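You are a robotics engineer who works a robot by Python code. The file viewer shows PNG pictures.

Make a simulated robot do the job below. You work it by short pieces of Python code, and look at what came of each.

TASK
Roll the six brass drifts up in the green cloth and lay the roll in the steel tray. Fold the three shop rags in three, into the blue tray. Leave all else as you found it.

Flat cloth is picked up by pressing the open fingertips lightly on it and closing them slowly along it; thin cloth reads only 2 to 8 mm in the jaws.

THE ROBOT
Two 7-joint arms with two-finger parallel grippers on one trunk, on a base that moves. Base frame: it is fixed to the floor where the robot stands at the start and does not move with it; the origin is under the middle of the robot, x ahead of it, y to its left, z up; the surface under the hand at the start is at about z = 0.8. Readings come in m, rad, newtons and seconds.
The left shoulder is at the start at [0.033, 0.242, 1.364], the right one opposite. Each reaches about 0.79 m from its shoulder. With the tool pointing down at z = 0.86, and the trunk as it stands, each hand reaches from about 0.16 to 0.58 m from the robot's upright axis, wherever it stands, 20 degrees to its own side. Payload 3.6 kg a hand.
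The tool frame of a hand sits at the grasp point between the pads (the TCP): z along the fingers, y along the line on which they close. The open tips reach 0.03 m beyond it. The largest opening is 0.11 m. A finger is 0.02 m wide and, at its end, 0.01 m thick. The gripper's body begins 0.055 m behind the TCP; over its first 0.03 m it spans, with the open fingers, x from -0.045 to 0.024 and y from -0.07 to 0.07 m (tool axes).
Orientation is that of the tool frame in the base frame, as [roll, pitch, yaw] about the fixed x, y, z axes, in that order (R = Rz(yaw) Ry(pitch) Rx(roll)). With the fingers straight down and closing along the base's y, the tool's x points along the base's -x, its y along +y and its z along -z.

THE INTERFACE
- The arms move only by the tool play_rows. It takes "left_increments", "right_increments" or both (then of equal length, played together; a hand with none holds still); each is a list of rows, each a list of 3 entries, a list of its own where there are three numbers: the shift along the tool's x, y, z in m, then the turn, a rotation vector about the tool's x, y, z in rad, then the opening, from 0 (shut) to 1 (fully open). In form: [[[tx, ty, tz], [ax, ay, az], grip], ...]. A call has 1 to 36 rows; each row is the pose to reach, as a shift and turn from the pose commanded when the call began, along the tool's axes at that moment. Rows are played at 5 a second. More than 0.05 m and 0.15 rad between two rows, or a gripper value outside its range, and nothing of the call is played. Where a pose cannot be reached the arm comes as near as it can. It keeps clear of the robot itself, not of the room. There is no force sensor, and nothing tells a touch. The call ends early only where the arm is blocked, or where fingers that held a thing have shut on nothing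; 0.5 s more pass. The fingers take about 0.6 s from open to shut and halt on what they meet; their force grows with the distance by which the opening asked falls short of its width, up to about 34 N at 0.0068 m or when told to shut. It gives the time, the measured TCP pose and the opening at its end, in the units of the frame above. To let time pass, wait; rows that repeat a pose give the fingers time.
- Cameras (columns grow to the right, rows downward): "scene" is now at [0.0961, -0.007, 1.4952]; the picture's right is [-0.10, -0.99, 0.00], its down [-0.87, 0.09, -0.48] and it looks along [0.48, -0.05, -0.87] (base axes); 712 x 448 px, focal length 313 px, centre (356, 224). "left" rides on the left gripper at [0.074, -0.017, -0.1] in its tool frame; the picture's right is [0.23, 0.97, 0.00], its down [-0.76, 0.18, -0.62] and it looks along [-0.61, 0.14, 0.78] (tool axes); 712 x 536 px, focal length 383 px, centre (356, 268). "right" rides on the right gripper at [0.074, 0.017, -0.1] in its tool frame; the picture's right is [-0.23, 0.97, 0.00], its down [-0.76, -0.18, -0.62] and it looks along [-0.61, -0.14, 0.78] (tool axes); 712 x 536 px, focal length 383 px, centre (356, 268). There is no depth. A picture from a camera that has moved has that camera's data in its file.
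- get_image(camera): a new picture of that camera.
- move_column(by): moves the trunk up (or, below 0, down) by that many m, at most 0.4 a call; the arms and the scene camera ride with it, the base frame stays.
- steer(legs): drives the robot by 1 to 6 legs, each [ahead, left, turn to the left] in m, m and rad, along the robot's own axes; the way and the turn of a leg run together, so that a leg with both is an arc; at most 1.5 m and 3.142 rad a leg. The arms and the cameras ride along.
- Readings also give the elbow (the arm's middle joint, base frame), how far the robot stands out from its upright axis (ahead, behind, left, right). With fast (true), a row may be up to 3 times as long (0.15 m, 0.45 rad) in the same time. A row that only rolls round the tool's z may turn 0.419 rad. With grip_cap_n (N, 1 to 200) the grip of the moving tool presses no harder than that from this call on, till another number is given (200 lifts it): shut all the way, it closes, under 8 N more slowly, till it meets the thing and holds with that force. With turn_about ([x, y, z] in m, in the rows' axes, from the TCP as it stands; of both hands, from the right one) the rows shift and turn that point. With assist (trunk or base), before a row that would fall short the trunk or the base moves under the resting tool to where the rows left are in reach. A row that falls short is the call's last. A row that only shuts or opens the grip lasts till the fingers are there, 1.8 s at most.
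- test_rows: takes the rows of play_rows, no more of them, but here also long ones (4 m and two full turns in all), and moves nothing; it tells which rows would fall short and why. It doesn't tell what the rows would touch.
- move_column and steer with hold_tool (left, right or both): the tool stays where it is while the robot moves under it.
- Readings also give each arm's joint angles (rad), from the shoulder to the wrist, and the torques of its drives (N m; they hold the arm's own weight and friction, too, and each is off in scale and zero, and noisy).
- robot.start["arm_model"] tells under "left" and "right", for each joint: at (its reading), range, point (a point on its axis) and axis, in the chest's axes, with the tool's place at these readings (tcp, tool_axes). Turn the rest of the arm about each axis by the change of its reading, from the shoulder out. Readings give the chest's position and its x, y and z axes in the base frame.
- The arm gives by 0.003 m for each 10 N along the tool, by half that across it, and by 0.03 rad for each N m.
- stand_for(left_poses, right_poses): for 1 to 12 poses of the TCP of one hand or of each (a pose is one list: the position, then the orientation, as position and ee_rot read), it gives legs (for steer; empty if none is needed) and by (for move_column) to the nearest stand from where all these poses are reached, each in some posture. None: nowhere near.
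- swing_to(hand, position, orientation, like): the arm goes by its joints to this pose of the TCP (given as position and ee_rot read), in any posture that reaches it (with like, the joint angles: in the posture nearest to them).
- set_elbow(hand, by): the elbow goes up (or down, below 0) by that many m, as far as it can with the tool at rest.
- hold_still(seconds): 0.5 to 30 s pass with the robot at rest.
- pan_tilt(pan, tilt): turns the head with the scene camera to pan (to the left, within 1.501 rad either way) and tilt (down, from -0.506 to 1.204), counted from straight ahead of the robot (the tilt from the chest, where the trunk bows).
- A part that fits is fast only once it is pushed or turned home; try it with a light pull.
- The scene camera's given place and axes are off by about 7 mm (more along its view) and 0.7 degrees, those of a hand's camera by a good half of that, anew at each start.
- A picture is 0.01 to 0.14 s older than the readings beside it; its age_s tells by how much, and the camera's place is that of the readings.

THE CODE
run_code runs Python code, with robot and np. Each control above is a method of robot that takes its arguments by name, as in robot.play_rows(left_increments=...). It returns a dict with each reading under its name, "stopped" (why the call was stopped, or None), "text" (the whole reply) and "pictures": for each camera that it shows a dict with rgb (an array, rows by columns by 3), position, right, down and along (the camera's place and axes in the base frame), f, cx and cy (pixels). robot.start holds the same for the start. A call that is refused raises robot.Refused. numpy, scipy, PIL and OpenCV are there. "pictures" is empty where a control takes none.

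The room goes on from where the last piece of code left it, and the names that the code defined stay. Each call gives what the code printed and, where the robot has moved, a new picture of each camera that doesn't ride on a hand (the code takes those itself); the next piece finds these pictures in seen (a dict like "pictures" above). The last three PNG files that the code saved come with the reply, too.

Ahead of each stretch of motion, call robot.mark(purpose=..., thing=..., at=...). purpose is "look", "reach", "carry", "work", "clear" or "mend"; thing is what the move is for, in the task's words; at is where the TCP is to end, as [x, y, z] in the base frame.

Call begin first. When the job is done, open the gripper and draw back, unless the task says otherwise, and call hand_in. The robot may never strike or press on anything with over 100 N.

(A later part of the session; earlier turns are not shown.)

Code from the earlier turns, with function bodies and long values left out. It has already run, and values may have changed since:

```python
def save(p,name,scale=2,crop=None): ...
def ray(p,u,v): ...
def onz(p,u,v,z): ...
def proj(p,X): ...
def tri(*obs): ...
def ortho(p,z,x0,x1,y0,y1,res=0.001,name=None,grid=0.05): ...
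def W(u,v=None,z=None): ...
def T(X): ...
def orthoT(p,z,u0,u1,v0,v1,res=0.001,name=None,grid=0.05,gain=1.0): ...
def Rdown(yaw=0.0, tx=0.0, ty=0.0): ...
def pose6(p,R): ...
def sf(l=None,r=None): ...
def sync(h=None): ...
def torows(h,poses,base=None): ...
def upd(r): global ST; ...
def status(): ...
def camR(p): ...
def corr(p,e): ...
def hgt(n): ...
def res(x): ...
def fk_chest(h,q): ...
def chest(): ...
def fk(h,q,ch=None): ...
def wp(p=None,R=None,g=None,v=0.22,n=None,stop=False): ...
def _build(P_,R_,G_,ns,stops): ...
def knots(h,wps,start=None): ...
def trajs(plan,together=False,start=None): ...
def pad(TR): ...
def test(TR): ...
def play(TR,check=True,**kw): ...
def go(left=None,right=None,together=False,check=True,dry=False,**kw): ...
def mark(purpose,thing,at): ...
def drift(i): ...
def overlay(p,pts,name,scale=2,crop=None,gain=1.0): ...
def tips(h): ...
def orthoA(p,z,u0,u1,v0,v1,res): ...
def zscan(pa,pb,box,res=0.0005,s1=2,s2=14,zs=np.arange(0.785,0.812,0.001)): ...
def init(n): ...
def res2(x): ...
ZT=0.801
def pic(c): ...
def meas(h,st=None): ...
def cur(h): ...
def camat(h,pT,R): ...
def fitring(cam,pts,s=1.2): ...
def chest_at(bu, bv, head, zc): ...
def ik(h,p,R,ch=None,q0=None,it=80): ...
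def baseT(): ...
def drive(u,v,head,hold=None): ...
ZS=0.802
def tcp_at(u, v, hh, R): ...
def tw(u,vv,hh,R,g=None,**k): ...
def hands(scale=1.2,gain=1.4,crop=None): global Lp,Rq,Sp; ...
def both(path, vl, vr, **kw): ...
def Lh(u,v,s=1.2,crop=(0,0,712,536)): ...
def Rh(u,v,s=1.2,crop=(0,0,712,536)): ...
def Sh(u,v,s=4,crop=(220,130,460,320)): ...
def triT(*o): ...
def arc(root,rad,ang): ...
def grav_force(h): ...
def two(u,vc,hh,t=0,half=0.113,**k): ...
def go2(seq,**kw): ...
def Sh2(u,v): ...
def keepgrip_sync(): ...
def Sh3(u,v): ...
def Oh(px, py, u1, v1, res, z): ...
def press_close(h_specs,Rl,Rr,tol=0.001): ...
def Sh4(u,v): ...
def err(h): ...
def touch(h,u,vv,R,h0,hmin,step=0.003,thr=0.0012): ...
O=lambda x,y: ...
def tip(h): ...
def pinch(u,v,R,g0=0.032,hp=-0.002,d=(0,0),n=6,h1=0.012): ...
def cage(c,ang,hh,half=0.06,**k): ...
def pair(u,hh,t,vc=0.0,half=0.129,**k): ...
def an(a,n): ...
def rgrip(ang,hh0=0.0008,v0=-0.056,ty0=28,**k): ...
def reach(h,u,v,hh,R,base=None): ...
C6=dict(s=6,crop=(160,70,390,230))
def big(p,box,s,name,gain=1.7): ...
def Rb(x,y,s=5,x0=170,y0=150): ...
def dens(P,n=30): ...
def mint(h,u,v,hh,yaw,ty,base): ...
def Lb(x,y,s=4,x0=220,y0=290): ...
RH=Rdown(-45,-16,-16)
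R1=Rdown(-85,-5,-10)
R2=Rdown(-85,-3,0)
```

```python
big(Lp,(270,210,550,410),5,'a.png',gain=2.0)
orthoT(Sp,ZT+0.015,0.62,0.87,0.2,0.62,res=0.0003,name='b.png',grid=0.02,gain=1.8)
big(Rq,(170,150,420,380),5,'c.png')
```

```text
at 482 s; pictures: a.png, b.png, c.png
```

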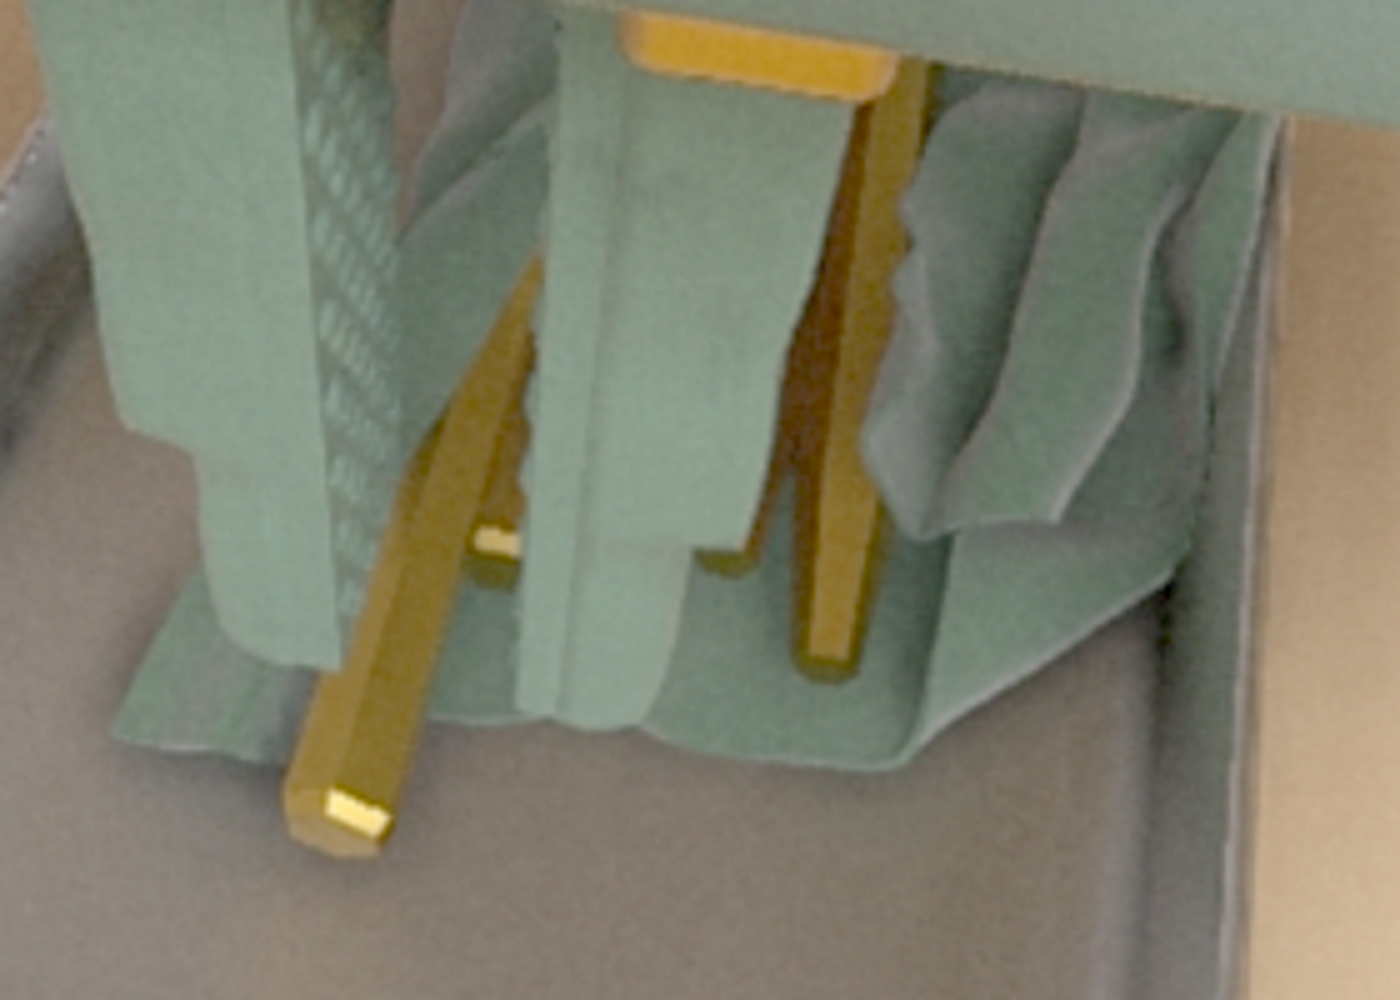

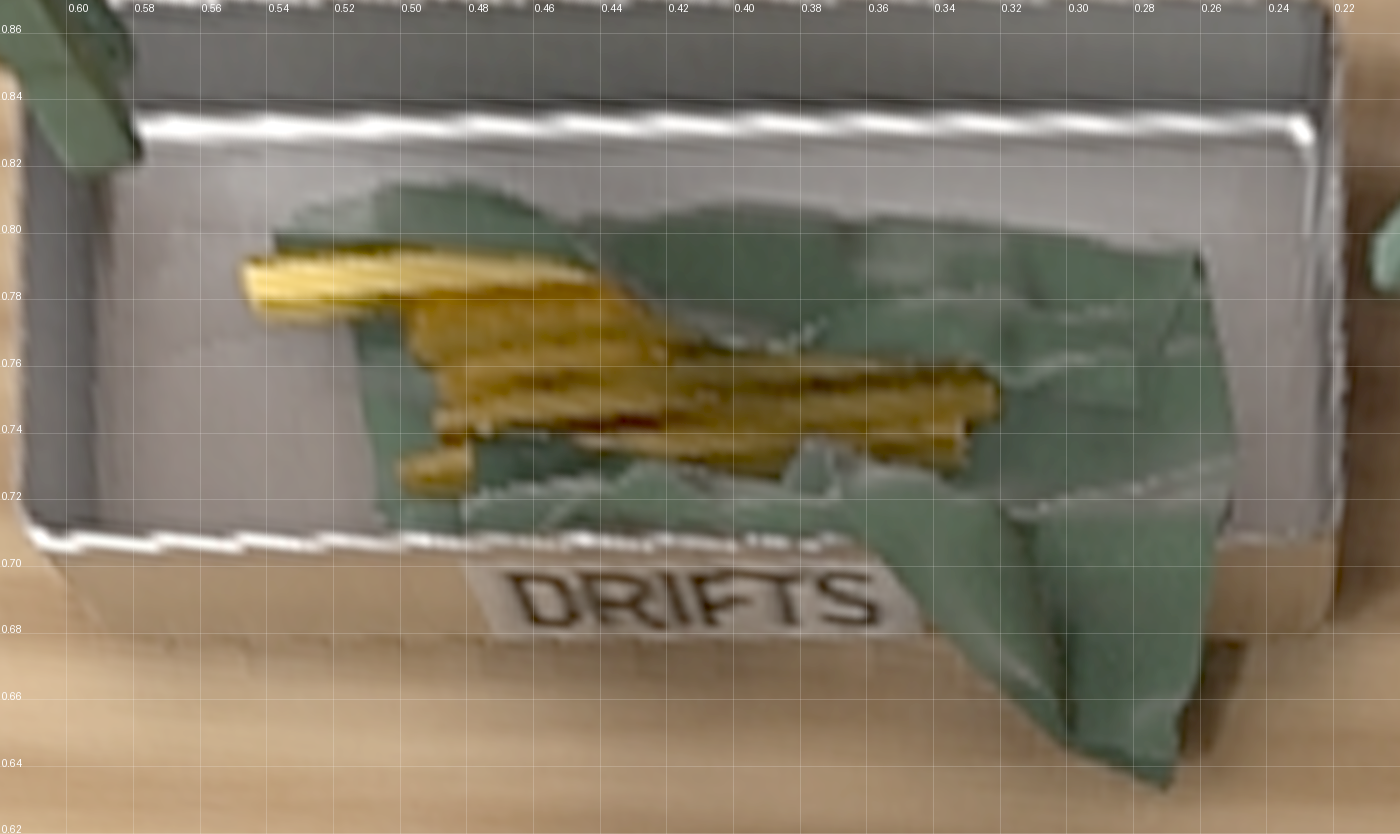

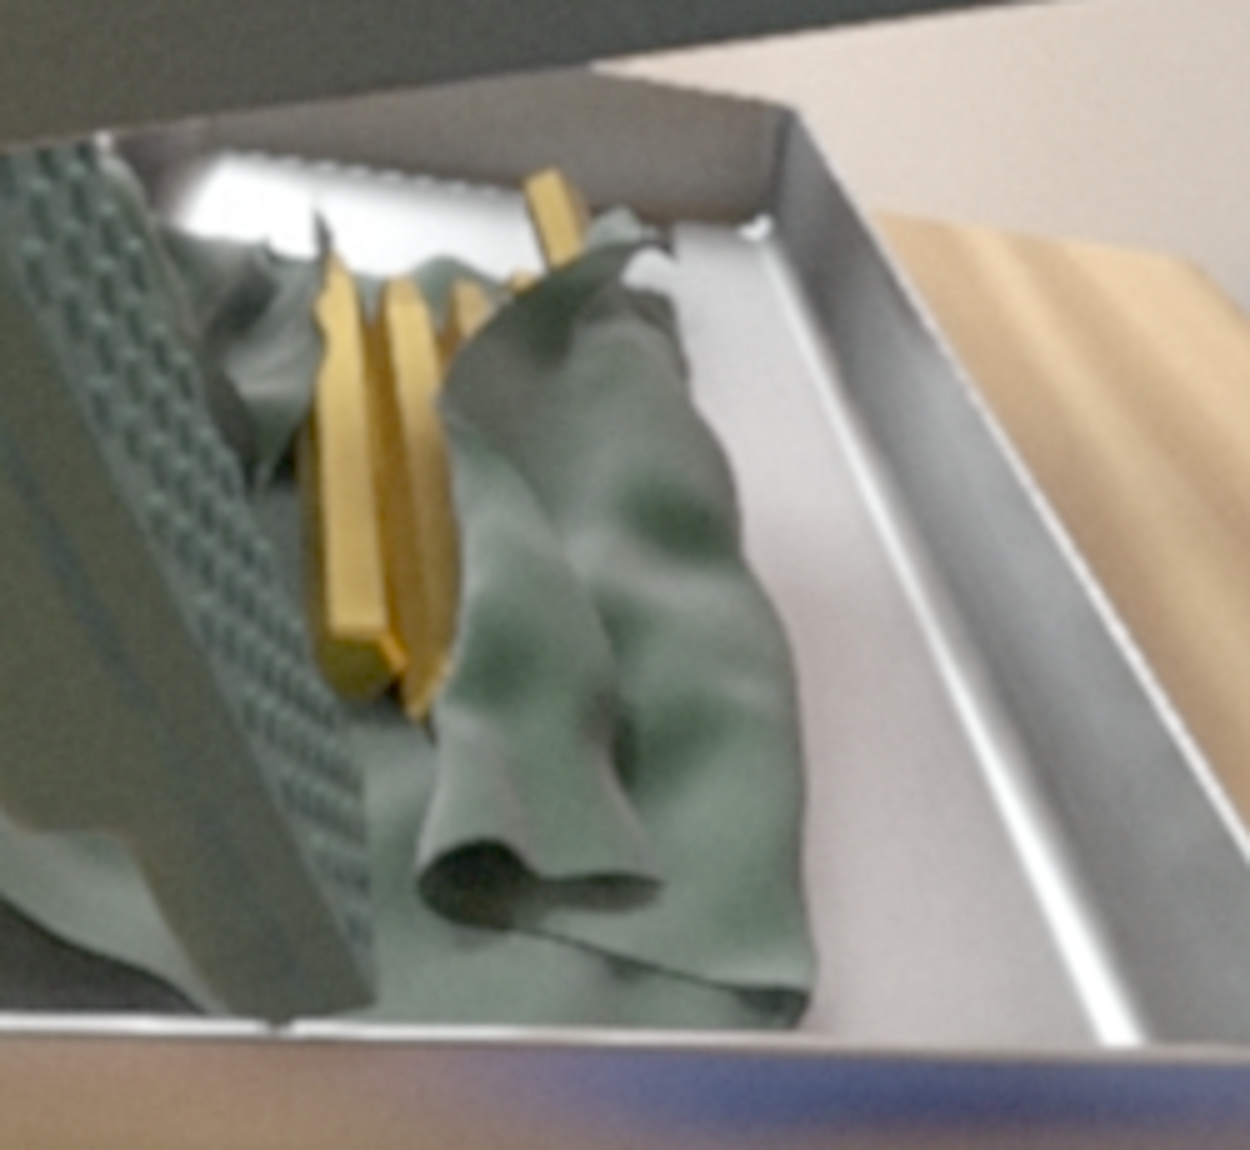

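```python
def Lb(x,y,s=5,x0=270,y0=210): return (Lp,712-(x0+x/s),536-(y0+y/s))
print('#6 end',triT(Lb(335,825),Sh(274,450,**C6)), triT(Lb(355,800),Rb(545,172)))
print('#6 top edge at end', triT(Lb(355,795),Sh(278,440,**C6)))
print('#1 end',triT(Lb(825,668),Sh(388,562,**C6)))
print('#2 end',triT(Lb(725,565),Sh(420,525,**C6)))
print('#4 end',triT(Lb(495,565),Sh(405,470,**C6)))
print('flap corner',triT(Lb(113,735),Sh(302,416,**C6)),triT(Lb(113,735),Rb(670,240)))
print('tail hem corner',triT(Lb(1058,520),Sh(440,575,**C6)))
print('tail fold',triT(Lb(920,538),Sh(455,545,**C6)))
for nm,q,h in (('#1',(825,668),0.013),('#2',(725,565),0.013),('#4',(495,565),0.013),('#6',(335,825),0.022),('#6far',(520,330),0.026),('edge',(900,768),0.007),('edge',(600,722),0.007),('edge',(440,720),0.007),('#1 mid',(895,70),0.019)):
    p,x,y=Lb(*q); print(nm,T(onz(p,x,y,ZT+h)).round(4))
print('#1 right end',triT(Rb(357,660),Sh(866,500,**C6)))
```

```text
#6 end (array([0.7776, 0.5424, 0.0222]), [0.1, 0.0]) (array([0.7759, 0.5407, 0.0265]), [0.6, 0.3])
#6 top edge at end (array([0.7765, 0.5396, 0.0268]), [1.8, 0.4])
#1 end (array([0.7308, 0.5019, 0.0106]), [0.2, 0.1])
#2 end (array([0.7455, 0.4916, 0.0117]), [0.6, 0.2])
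#4 end (array([0.7731, 0.4994, 0.011 ]), [0.5, 0.1])
flap corner (array([0.8061, 0.538 , 0.0131]), [4.5, 1.3]) (array([0.8077, 0.537 , 0.0158]), [0.3, 0.2])
tail hem corner (array([0.7099, 0.4793, 0.0228]), [3.9, 1.1])
tail fold (array([0.7266, 0.4792, 0.0153]), [7.4, 2.1])
#1 [0.7307 0.5033 0.814 ]
#2 [0.7451 0.4928 0.814 ]
#4 [0.7724 0.5008 0.814 ]
#6 [0.7777 0.5423 0.823 ]
#6far [0.7769 0.4739 0.827 ]
edge [0.7198 0.5104 0.808 ]
edge [0.7551 0.5148 0.808 ]
edge [0.7737 0.5201 0.808 ]
#1 mid [0.7393 0.4067 0.82  ]
#1 right end (array([0.7421, 0.3315, 0.0117]), [1.3, 0.5])
at 482 s; pictures: none, as the robot has not moved
```

```python
RP=Rdown(-90,-4,0)
print(reach('left',0.7525,0.56,0.016,RP)[1])
mark('mend','brass drifts',[0.7525,0.487,0.843])
go(left=[tw(0.7525,0.562,0.04,RP,g=0.033,v=0.15),tw(0.7525,0.560,0.017,RP,v=0.08,stop=True),tw(0.7525,0.520,0.0135,RP,v=0.05),tw(0.7525,0.514,0.011,RP,n=2),tw(0.7535,0.488,0.011,RP,v=0.035,stop=True)])
status()
hands()
orthoT(Sp,ZT+0.015,0.62,0.87,0.2,0.62,res=0.0003,name='b.png',grid=0.02,gain=1.8)
```

```text
1.709407655023634e-05
left T [0.7515 0.4886 0.8432] open 0.0331 err [0.1 0.6 0.3] ang 0.005 q [1.07, 0.265, -0.775, 0.915, 1.306, -1.861, -0.583]
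right T [0.7708 0.1934 0.9075] open 0.0745 err [-0.6 -0.4  0.5] ang 0.006 q [1.21, 0.326, -1.114, 1.108, 1.538, -1.332, -0.62]
base T [0.132 0.281] head -0.1 chest [0.181 0.28  1.213] t 485.7
at 486 s; pictures: scene, h.png, b.png
```

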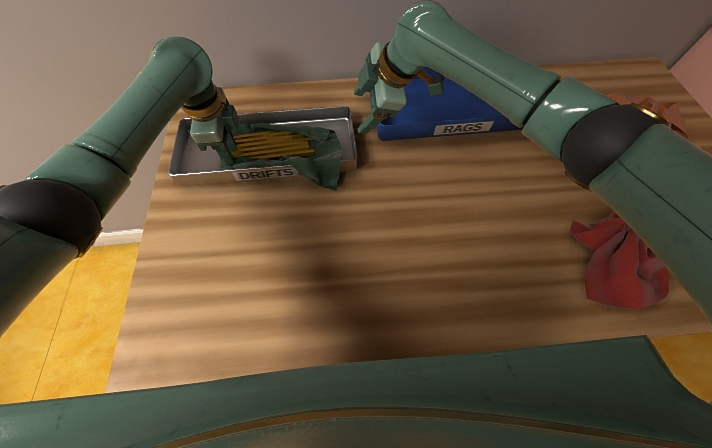

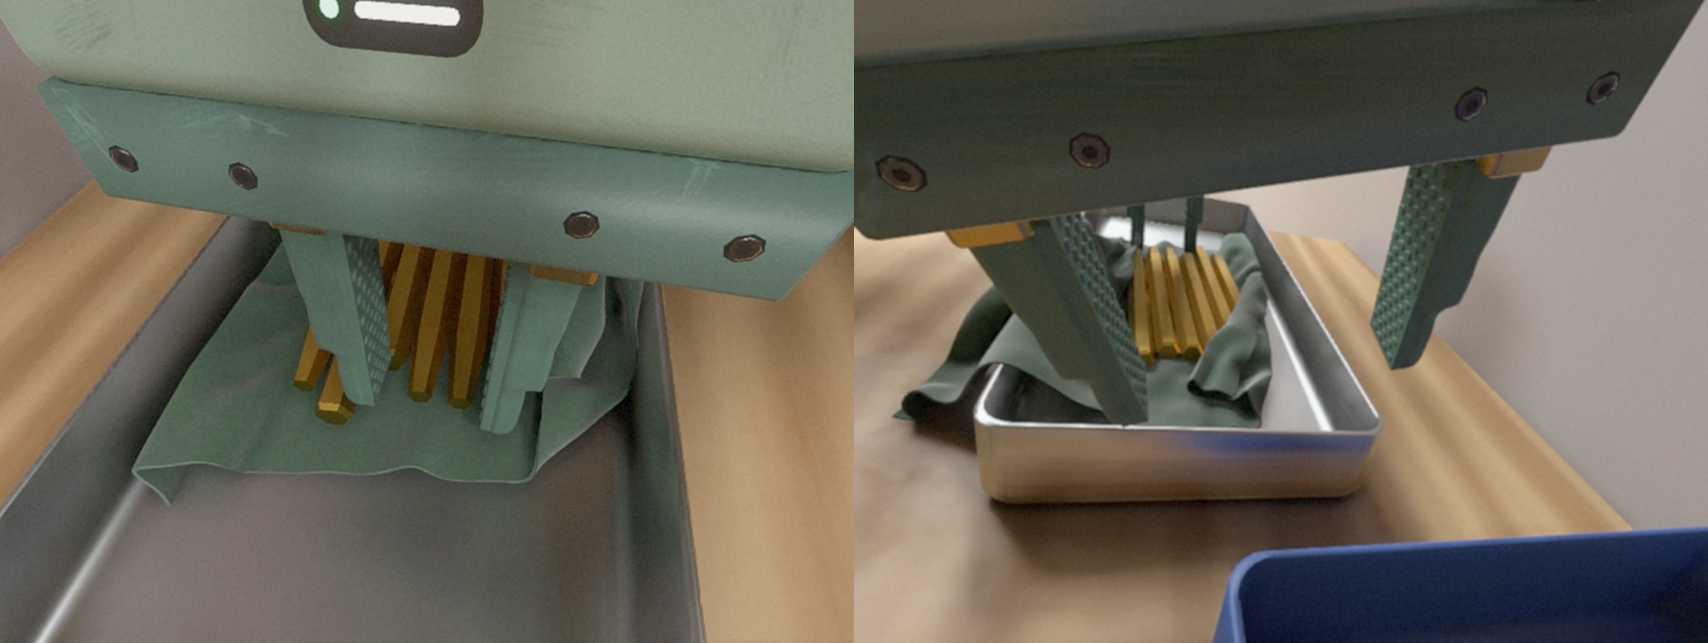

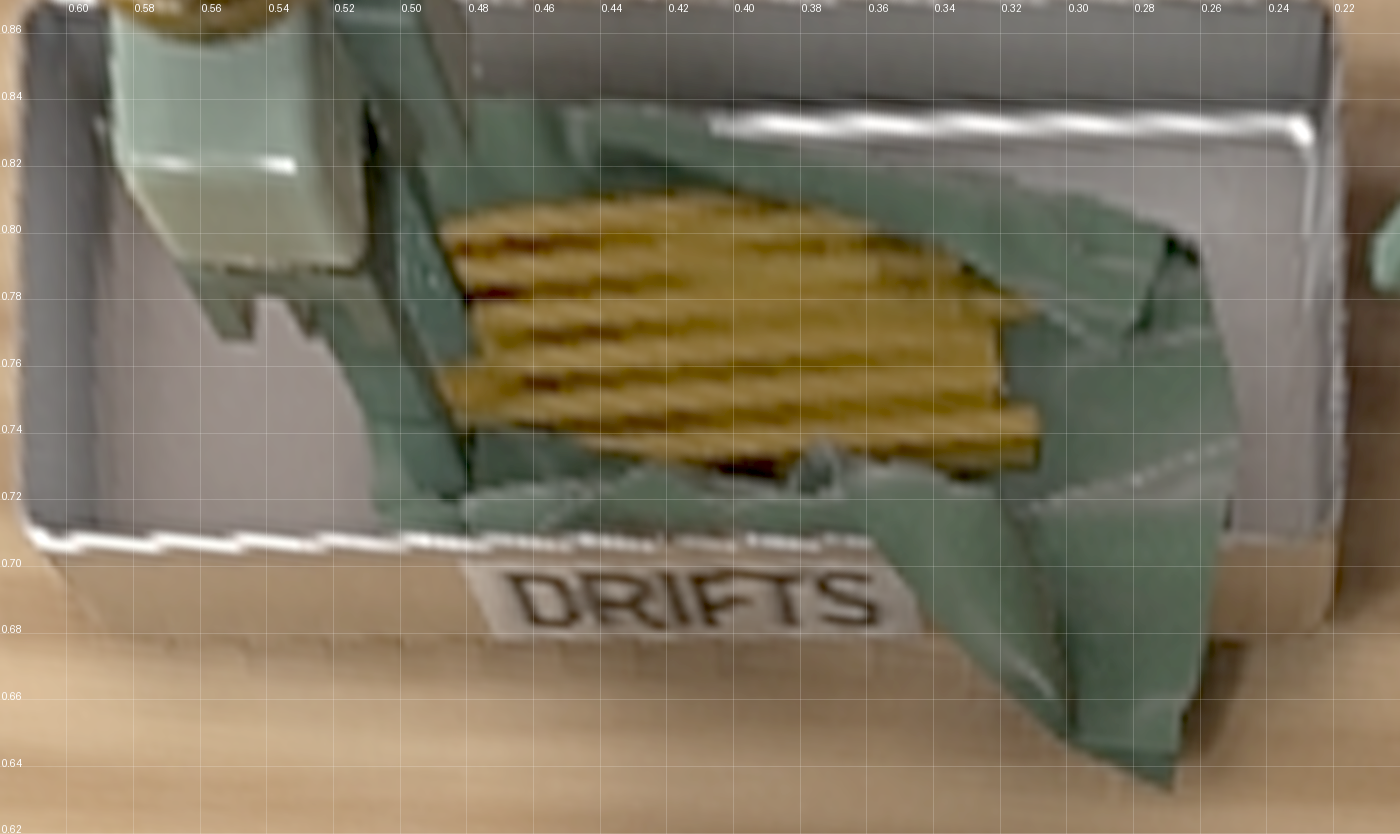

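```python
RP0=Rdown(-90,0,0)
mark('mend','green cloth',[0.714,0.475,0.88])
go(left=[tw(0.753,0.493,0.03,RP,v=0.1),tw(0.735,0.485,0.052,RP0,g=0.028,v=0.12),tw(0.714,0.474,0.05,RP0,g=0.028,v=0.1,stop=True)])
hands()
big(Lp,(240,230,560,470),4,'a.png',gain=2.0)
orthoT(Sp,ZT+0.015,0.62,0.87,0.2,0.62,res=0.0003,name='b.png',grid=0.02,gain=1.8)
```

```text
at 487 s; pictures: scene, h.png, a.png, b.png
```

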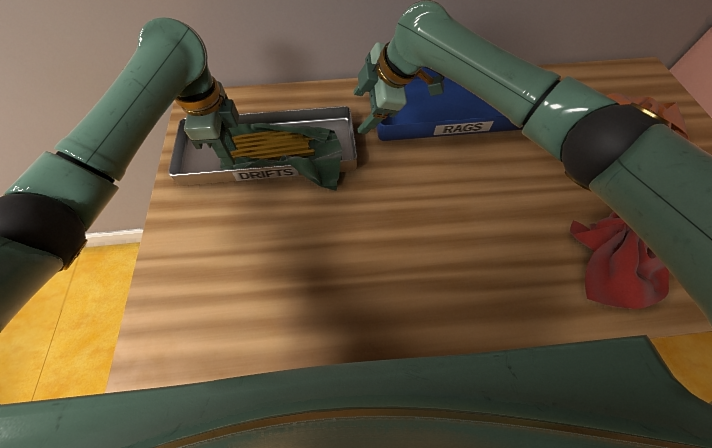

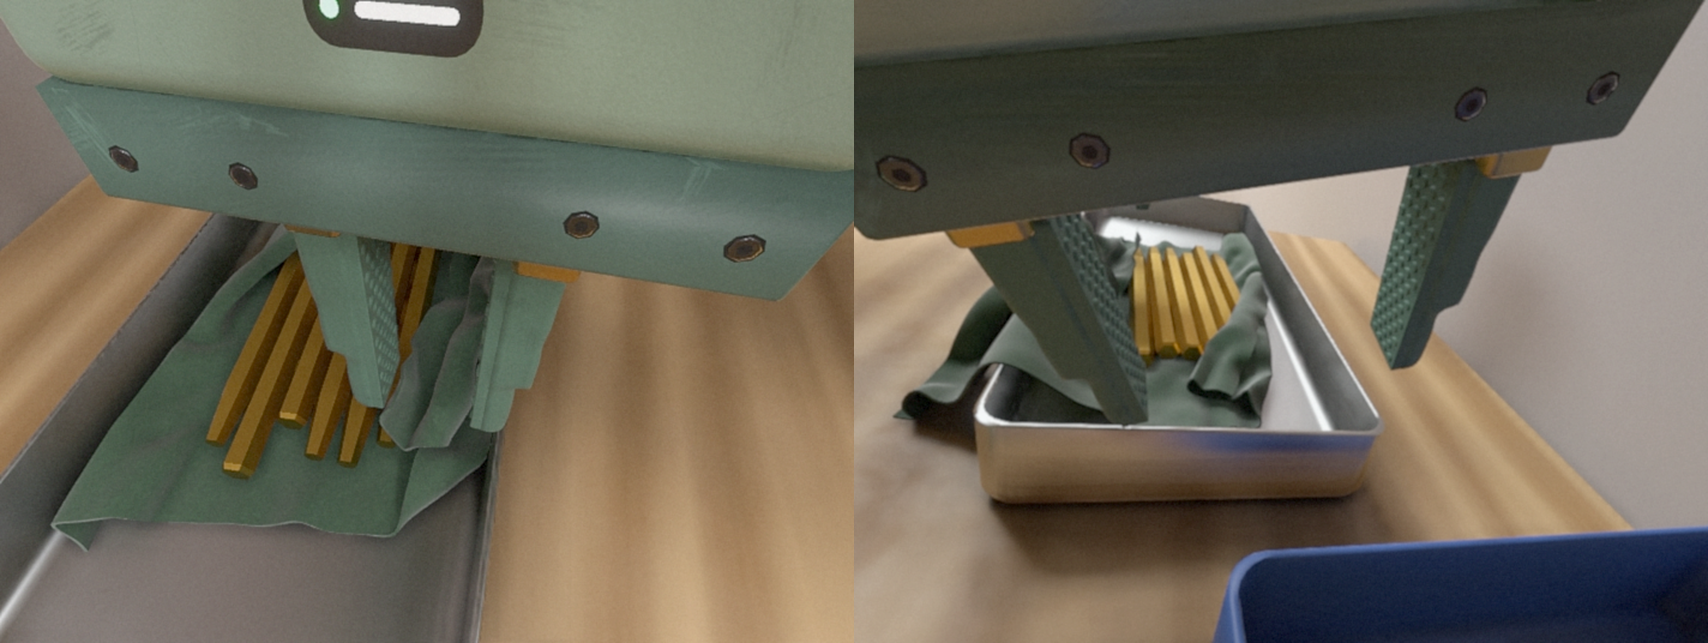

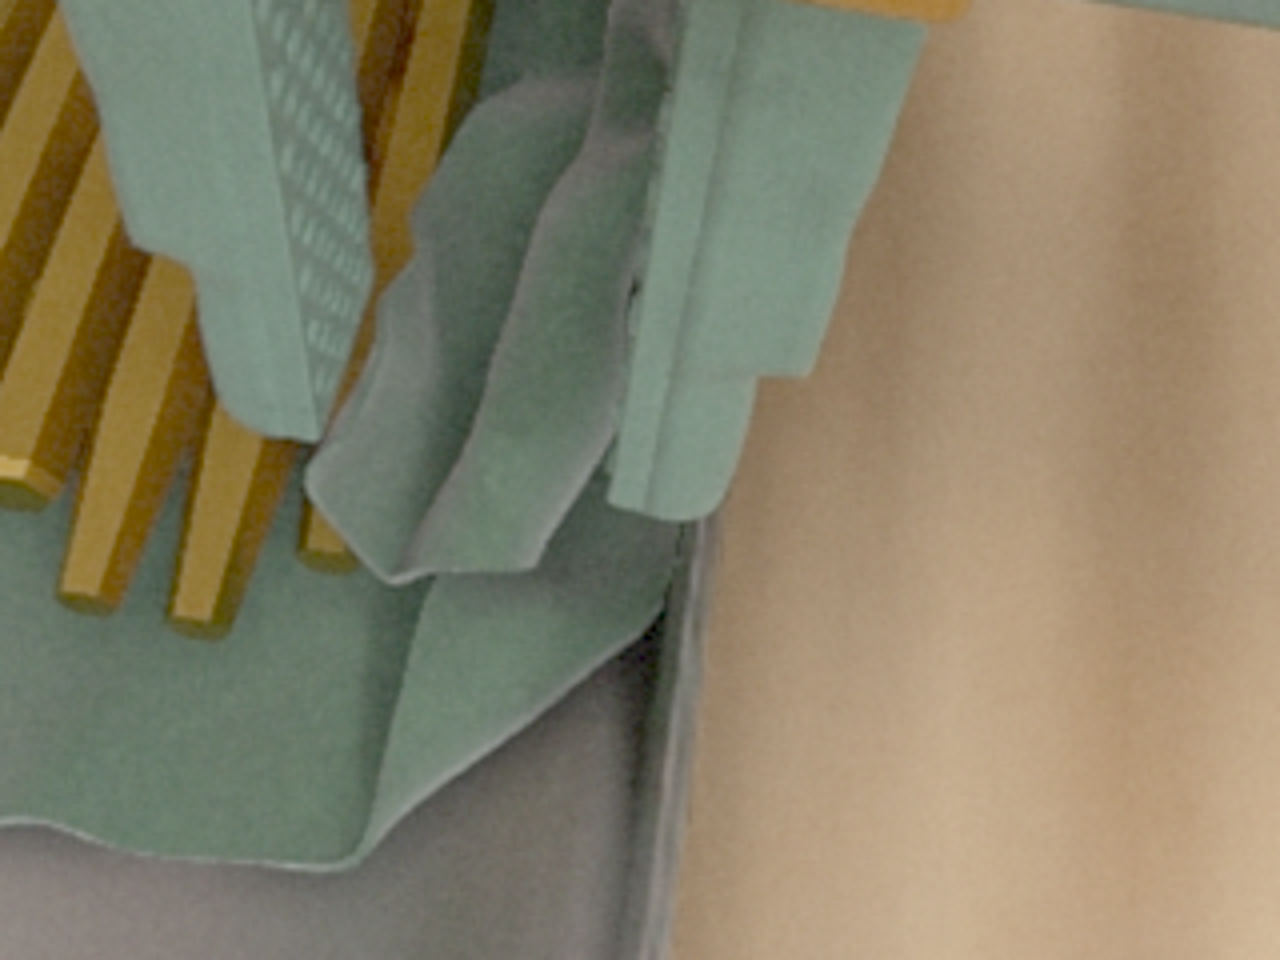

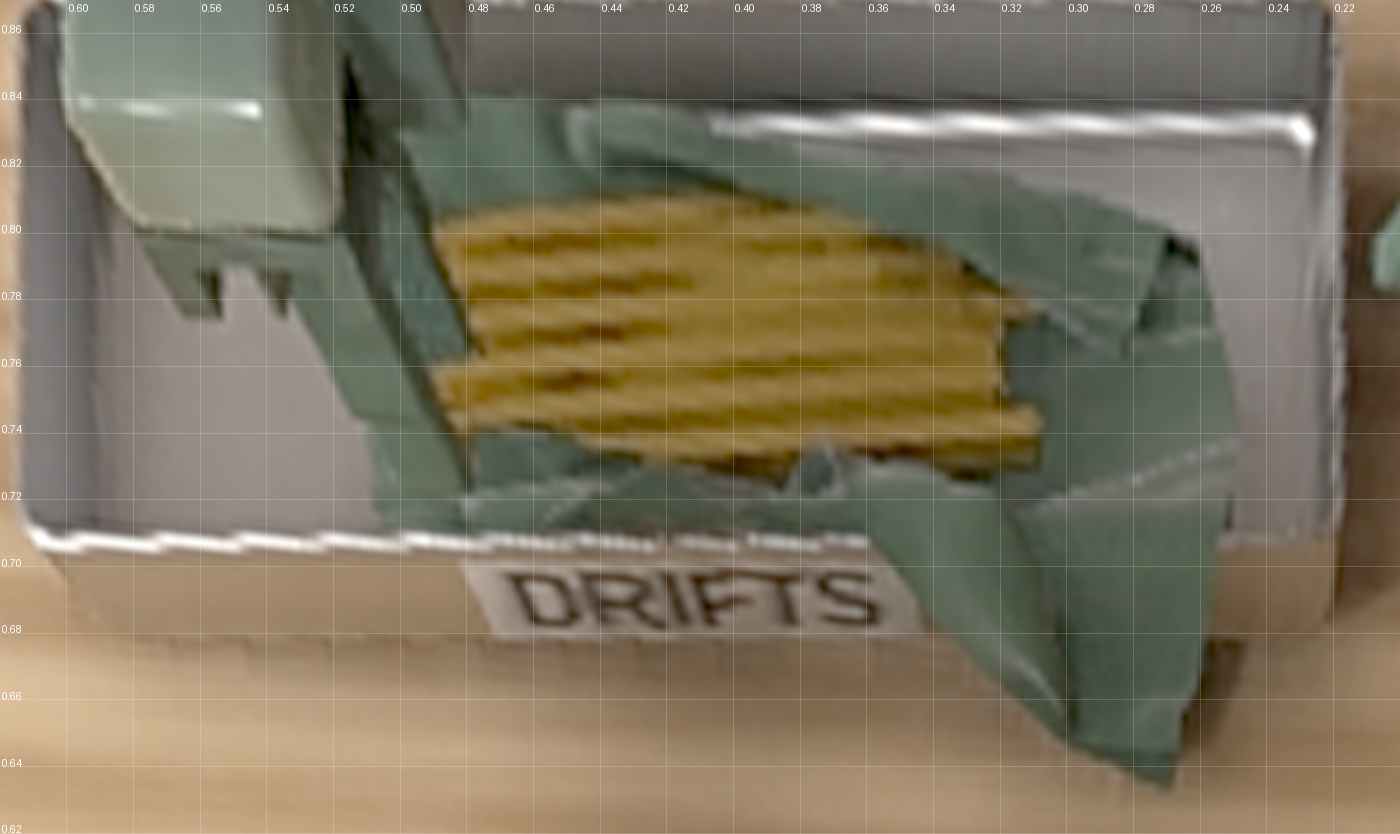

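```python
def Lb(x,y,s=4,x0=240,y0=230): return (Lp,712-(x0+x/s),536-(y0+y/s))
print('corner',triT(Lb(310,480),Rh(1138,233)), triT(Lb(310,480),Oh(468,435,0.87,0.62,0.0003,0.015)))
print('pleat',triT(Lb(535,568),Oh(462,510,0.87,0.62,0.0003,0.015)))
for nm,q,h in (('fold',(395,582),0.011),('fold',(395,582),0.015),('#1',(328,555),0.011),('rim',(690,700),0.035),('rim',(665,950),0.035)):
    p,x,y=Lb(*q); print(nm,T(onz(p,x,y,ZT+h)).round(4))
for nm,q in (('#5',(215,441)),('#6',(237,472)),('#4',(291,422)),('#3',(314,456)),('#2',(348,463)),('flapfold',(55,525)),('flap c',(87,548))):
    p,x,y=Lh(*q); print(nm,T(onz(p,x,y,ZT+0.012)).round(4))
```

```text
corner (array([0.7321, 0.4778, 0.0281]), [2.2, 1.0]) (array([0.7335, 0.4761, 0.0229]), [1.7, 0.4])
pleat (array([0.7081, 0.4789, 0.0234]), [3.5, 0.7])
fold [0.7234 0.4804 0.812 ]
fold [0.7228 0.482  0.816 ]
#1 [0.7321 0.4789 0.812 ]
rim [0.689  0.4952 0.836 ]
rim [0.6881 0.5174 0.836 ]
#5 [0.7986 0.4939 0.813 ]
#6 [0.7841 0.5034 0.813 ]
#4 [0.7724 0.4795 0.813 ]
#3 [0.7578 0.4909 0.813 ]
#2 [0.744  0.4906 0.813 ]
flapfold [0.8382 0.5355 0.813 ]
flap c [0.822  0.5395 0.813 ]
at 487 s; pictures: none, as the robot has not moved
```

```python
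mark('mend','green cloth',[0.72,0.468,0.85])
go(left=[tw(0.7295,0.467,0.036,RP0,g=0.023,v=0.1),tw(0.7295,0.467,0.0195,RP0,n=3,stop=True),tw(0.721,0.467,0.018,RP0,g=0.004,n=5),tw(0.721,0.467,0.018,RP0,g=0,n=2,stop=True),tw(0.705,0.475,0.06,RP0,v=0.08,stop=True)])
status()
hands()
```

```text
left T [0.7046 0.4752 0.8929] open 0.0016 err [-0.4  0.2  0.9] ang 0.004 q [1.021, 0.358, -0.757, 1.267, 1.599, -2.248, -0.211]
right T [0.7707 0.1934 0.9075] open 0.0745 err [-0.7 -0.4  0.5] ang 0.006 q [1.21, 0.326, -1.114, 1.108, 1.539, -1.332, -0.621]
base T [0.133 0.281] head -0.1 chest [0.18  0.28  1.213] t 491.9
at 492 s; pictures: scene, h.png
```

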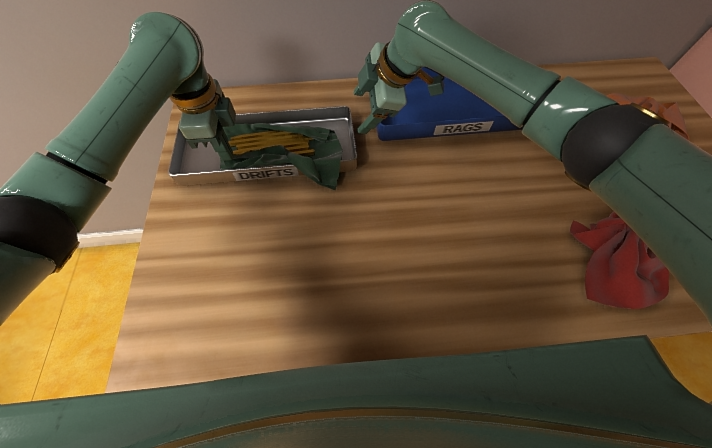

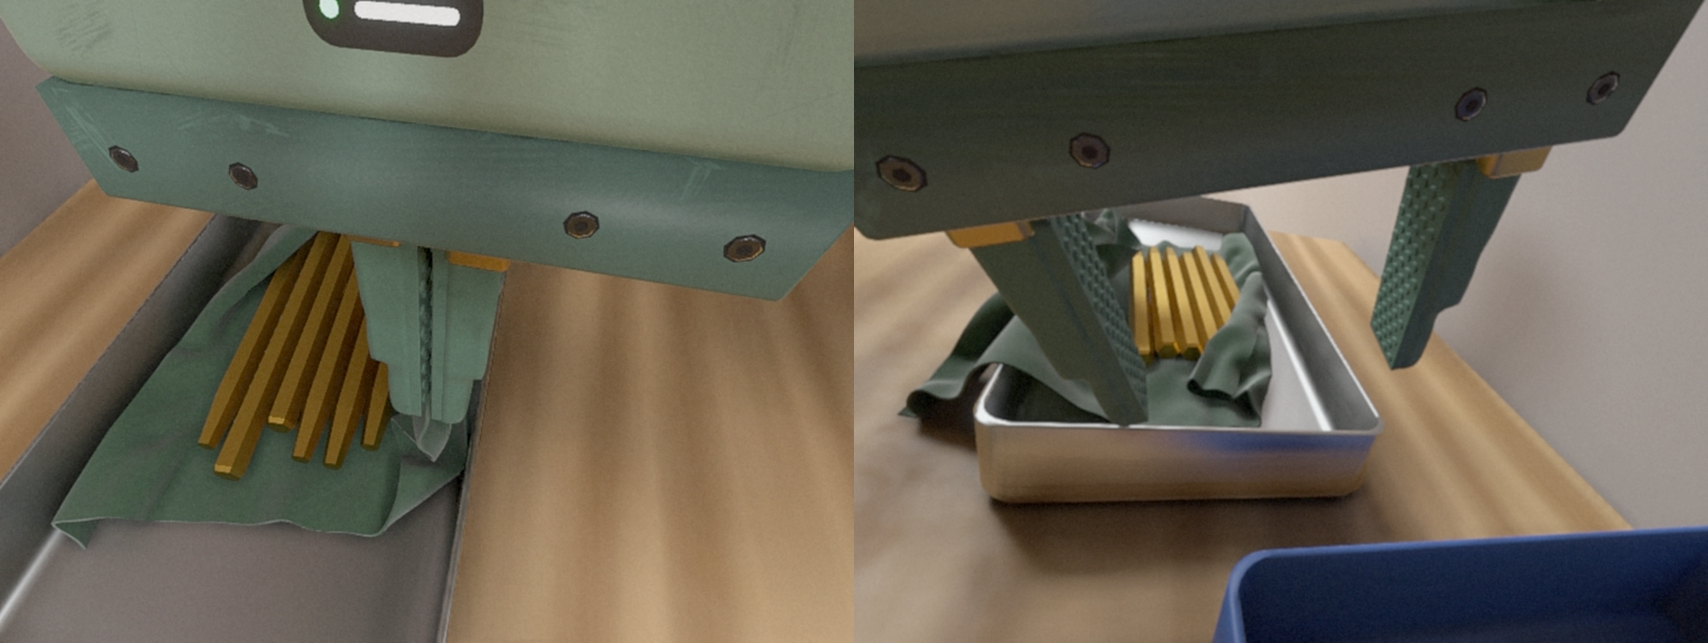

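```python
mark('mend','green cloth',[0.632,0.487,0.855])
go(left=[tw(0.688,0.483,0.088,RP0,v=0.1),tw(0.652,0.487,0.07,RP0,v=0.1),tw(0.628,0.488,0.026,RP0,v=0.1,stop=True),tw(0.628,0.488,0.027,RP0,g=0.02,n=2),tw(0.626,0.488,0.06,RP0,g=0.03,v=0.14),tw(0.70,0.47,0.095,RP,g=0.08,v=0.18),tw(0.765,0.455,0.085,RP,g=0.104,v=0.15,stop=True)])
hands()
orthoT(Sp,ZT+0.015,0.60,0.87,0.2,0.62,res=0.0003,name='b.png',grid=0.02,gain=1.8)
```

```text
at 497 s; pictures: scene, h.png, b.png
```

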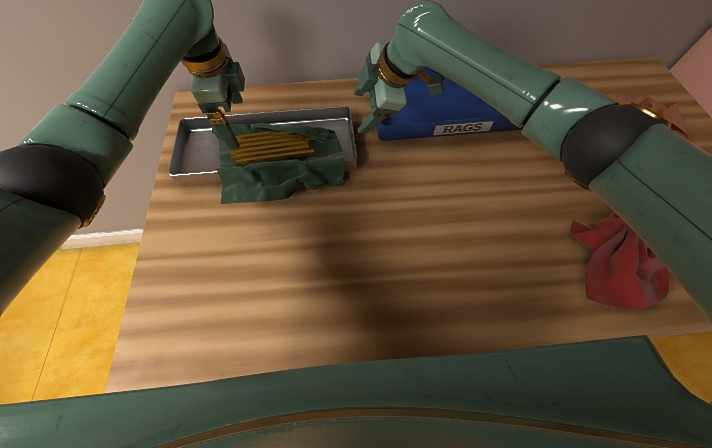

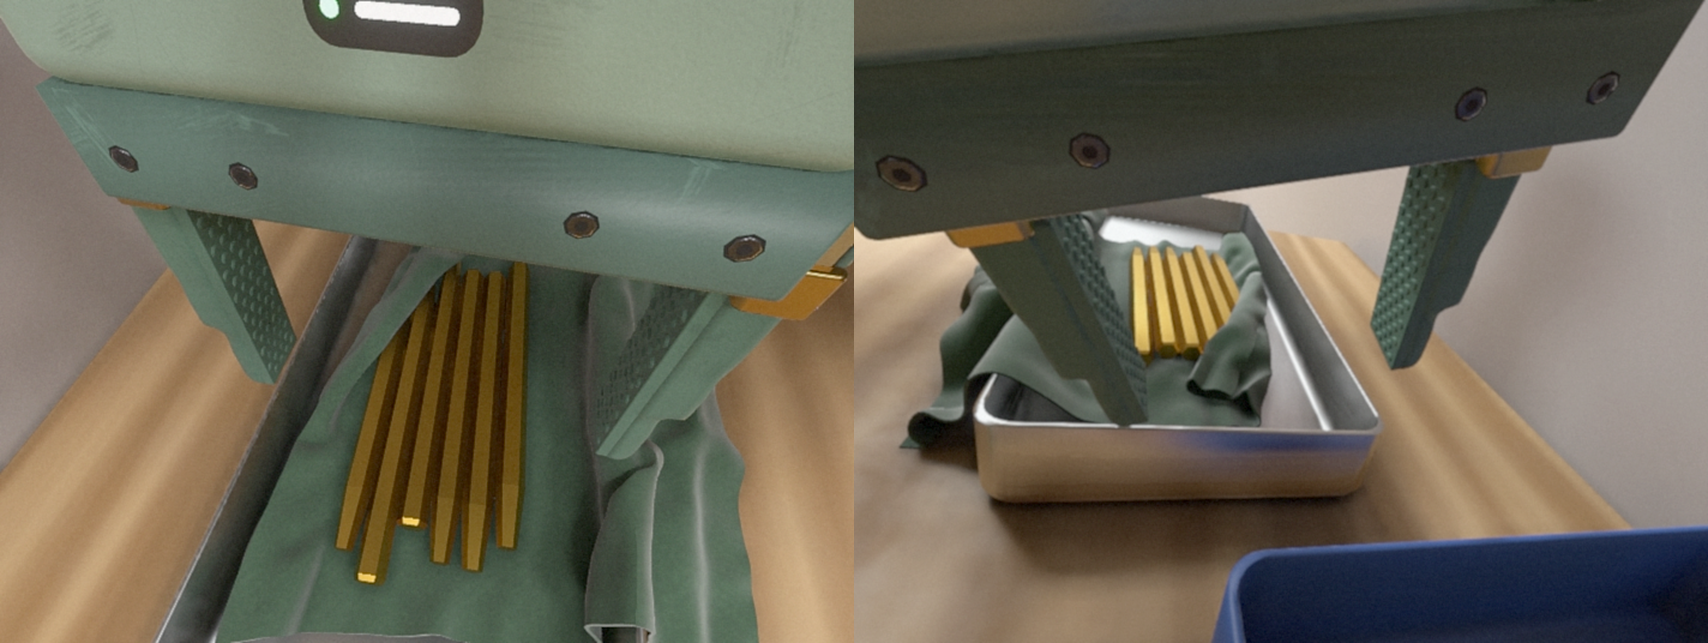

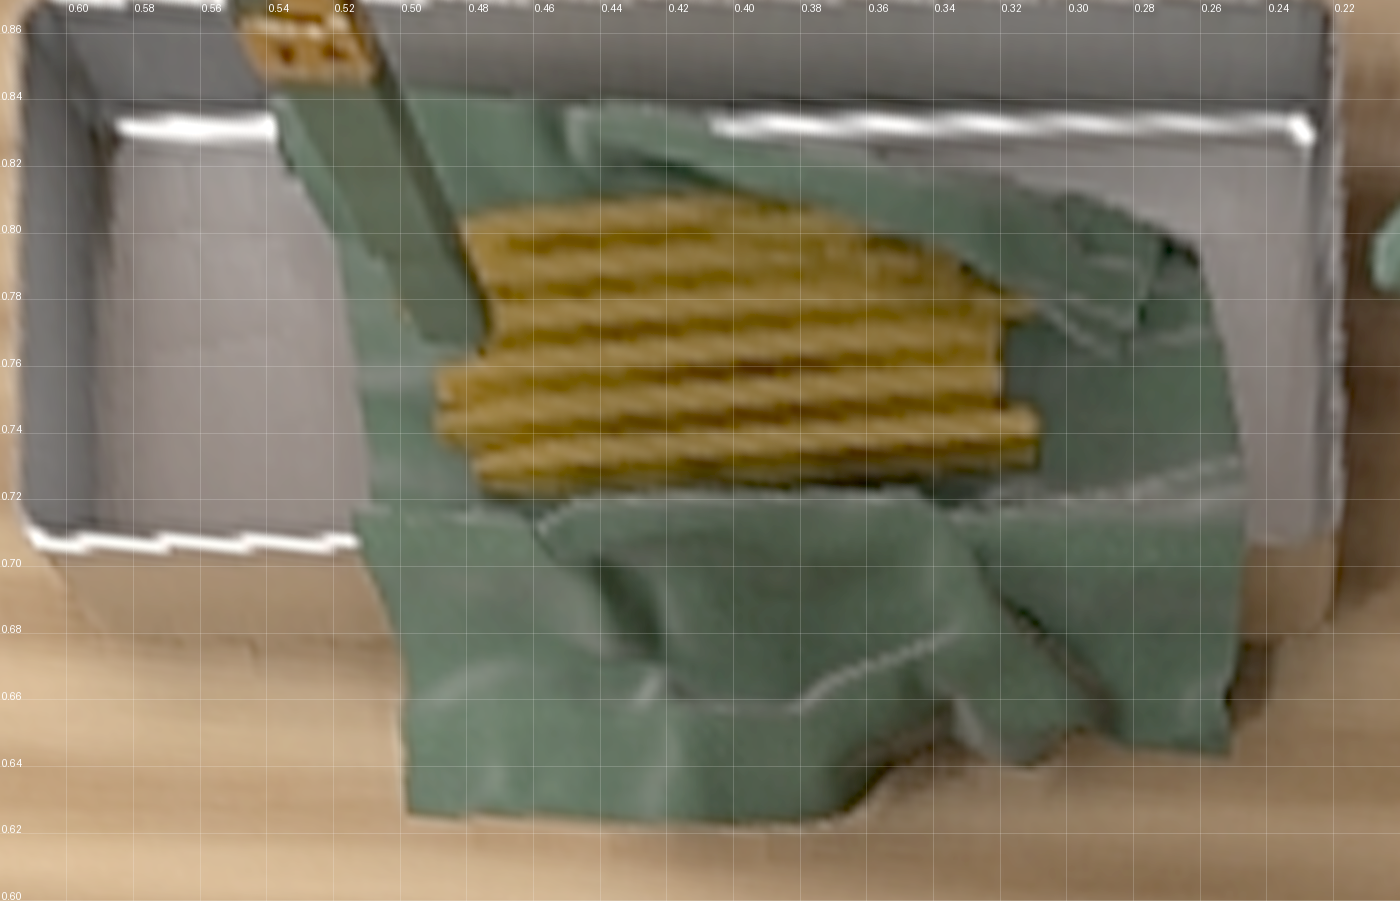

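```python
orthoT(Lp,ZT+0.014,0.66,0.86,0.29,0.55,res=0.0002,name='a.png',grid=0.02,gain=1.8)
for ty in (0,-8,-14,-20):
    for u in (0.75,0.77):
        r=reach('left',u,0.402,0.009,Rdown(-87,0,ty)); print(ty,u,round(r[1],4),np.round(r[0],2))
print(ZS,ZT)
```

```text
0 0.75 0.0003 [ 1.19 -0.01 -0.81  0.57  1.25 -1.8  -0.54]
0 0.77 0.0078 [ 1.35 -0.16 -0.77  0.11  1.14 -1.55 -0.82]
-8 0.75 0.0001 [ 1.15  0.06 -0.74  0.65  1.33 -1.78 -0.6 ]
-8 0.77 0.0027 [ 1.32 -0.08 -0.75  0.19  1.28 -1.56 -0.87]
-14 0.75 0.0002 [ 1.12  0.09 -0.69  0.68  1.39 -1.76 -0.66]
-14 0.77 0.0011 [ 1.31 -0.05 -0.69  0.19  1.34 -1.55 -0.94]
-20 0.75 0.0003 [ 1.1   0.12 -0.64  0.69  1.45 -1.73 -0.73]
-20 0.77 0.0008 [ 1.3  -0.02 -0.63  0.19  1.4  -1.55 -1.02]
0.802 0.801
at 497 s; pictures: a.png
```

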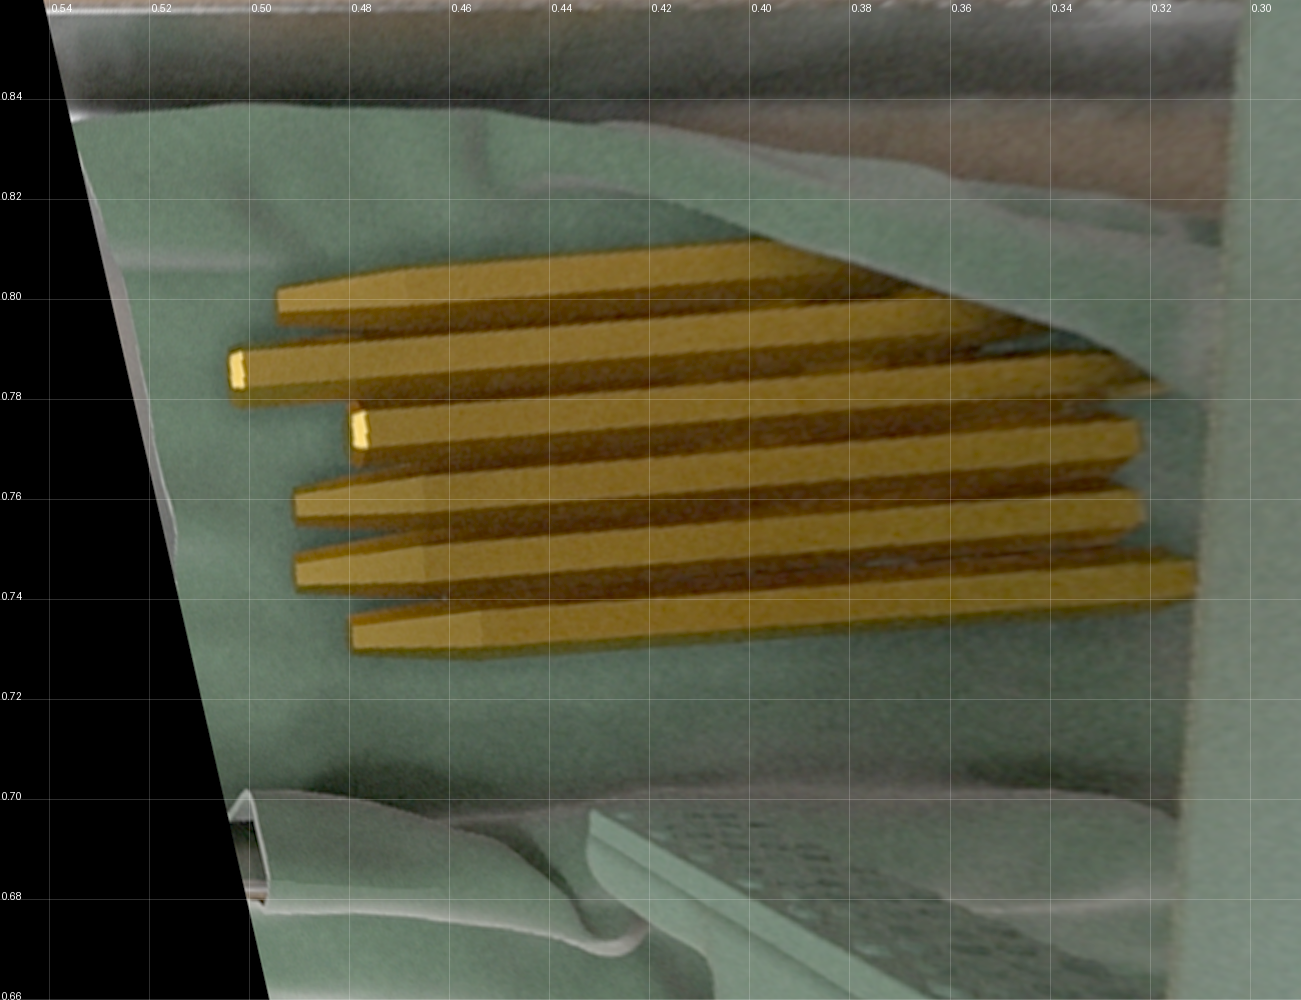

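```python
big(Rq,(170,150,420,380),5,'c.png')
print('loop',triT(Rh(1192,385),Oh(1120,352,0.87,0.62,0.0003,0.015)))
print('corner',triT(Rh(1236,394),Oh(1160,240,0.87,0.62,0.0003,0.015)),triT(Rh(1236,394),Oh(1143,325,0.87,0.62,0.0003,0.015)))
Rq0=Rq
mark('mend','green cloth',[0.78,0.27,0.89])
drive(0.147,0.279,0)
status()
RF=Rdown(90,-12,18)
print(reach('right',0.785,0.28,0.015,RF)[1])
go(right=[tw(0.785,0.262,0.06,RF,g=0.034,v=0.12,stop=True)])
hands()
big(Rq,(200,230,520,470),4,'a.png',gain=2.0)
```

```text
loop (array([0.7678, 0.2846, 0.0134]), [1.8, 0.6])
corner (array([0.7901, 0.2716, 0.0213]), [1.4, 0.5]) (array([0.7874, 0.2793, 0.0085]), [7.9, 2.8])
left T [0.7768 0.4531 0.9179] open 0.1041 err [0. 0. 0.] ang 0.0 q [1.176, 0.211, -0.744, 0.962, 1.428, -2.096, -0.412]
right T [0.7858 0.1912 0.9078] open 0.0745 err [0. 0. 0.] ang 0.0 q [1.21, 0.326, -1.114, 1.107, 1.538, -1.332, -0.621]
base T [0.148 0.275] head -0.4 chest [0.195 0.277 1.213] t 497.5
3.192485087232702e-05
at 499 s; pictures: scene, c.png, h.png, a.png
```

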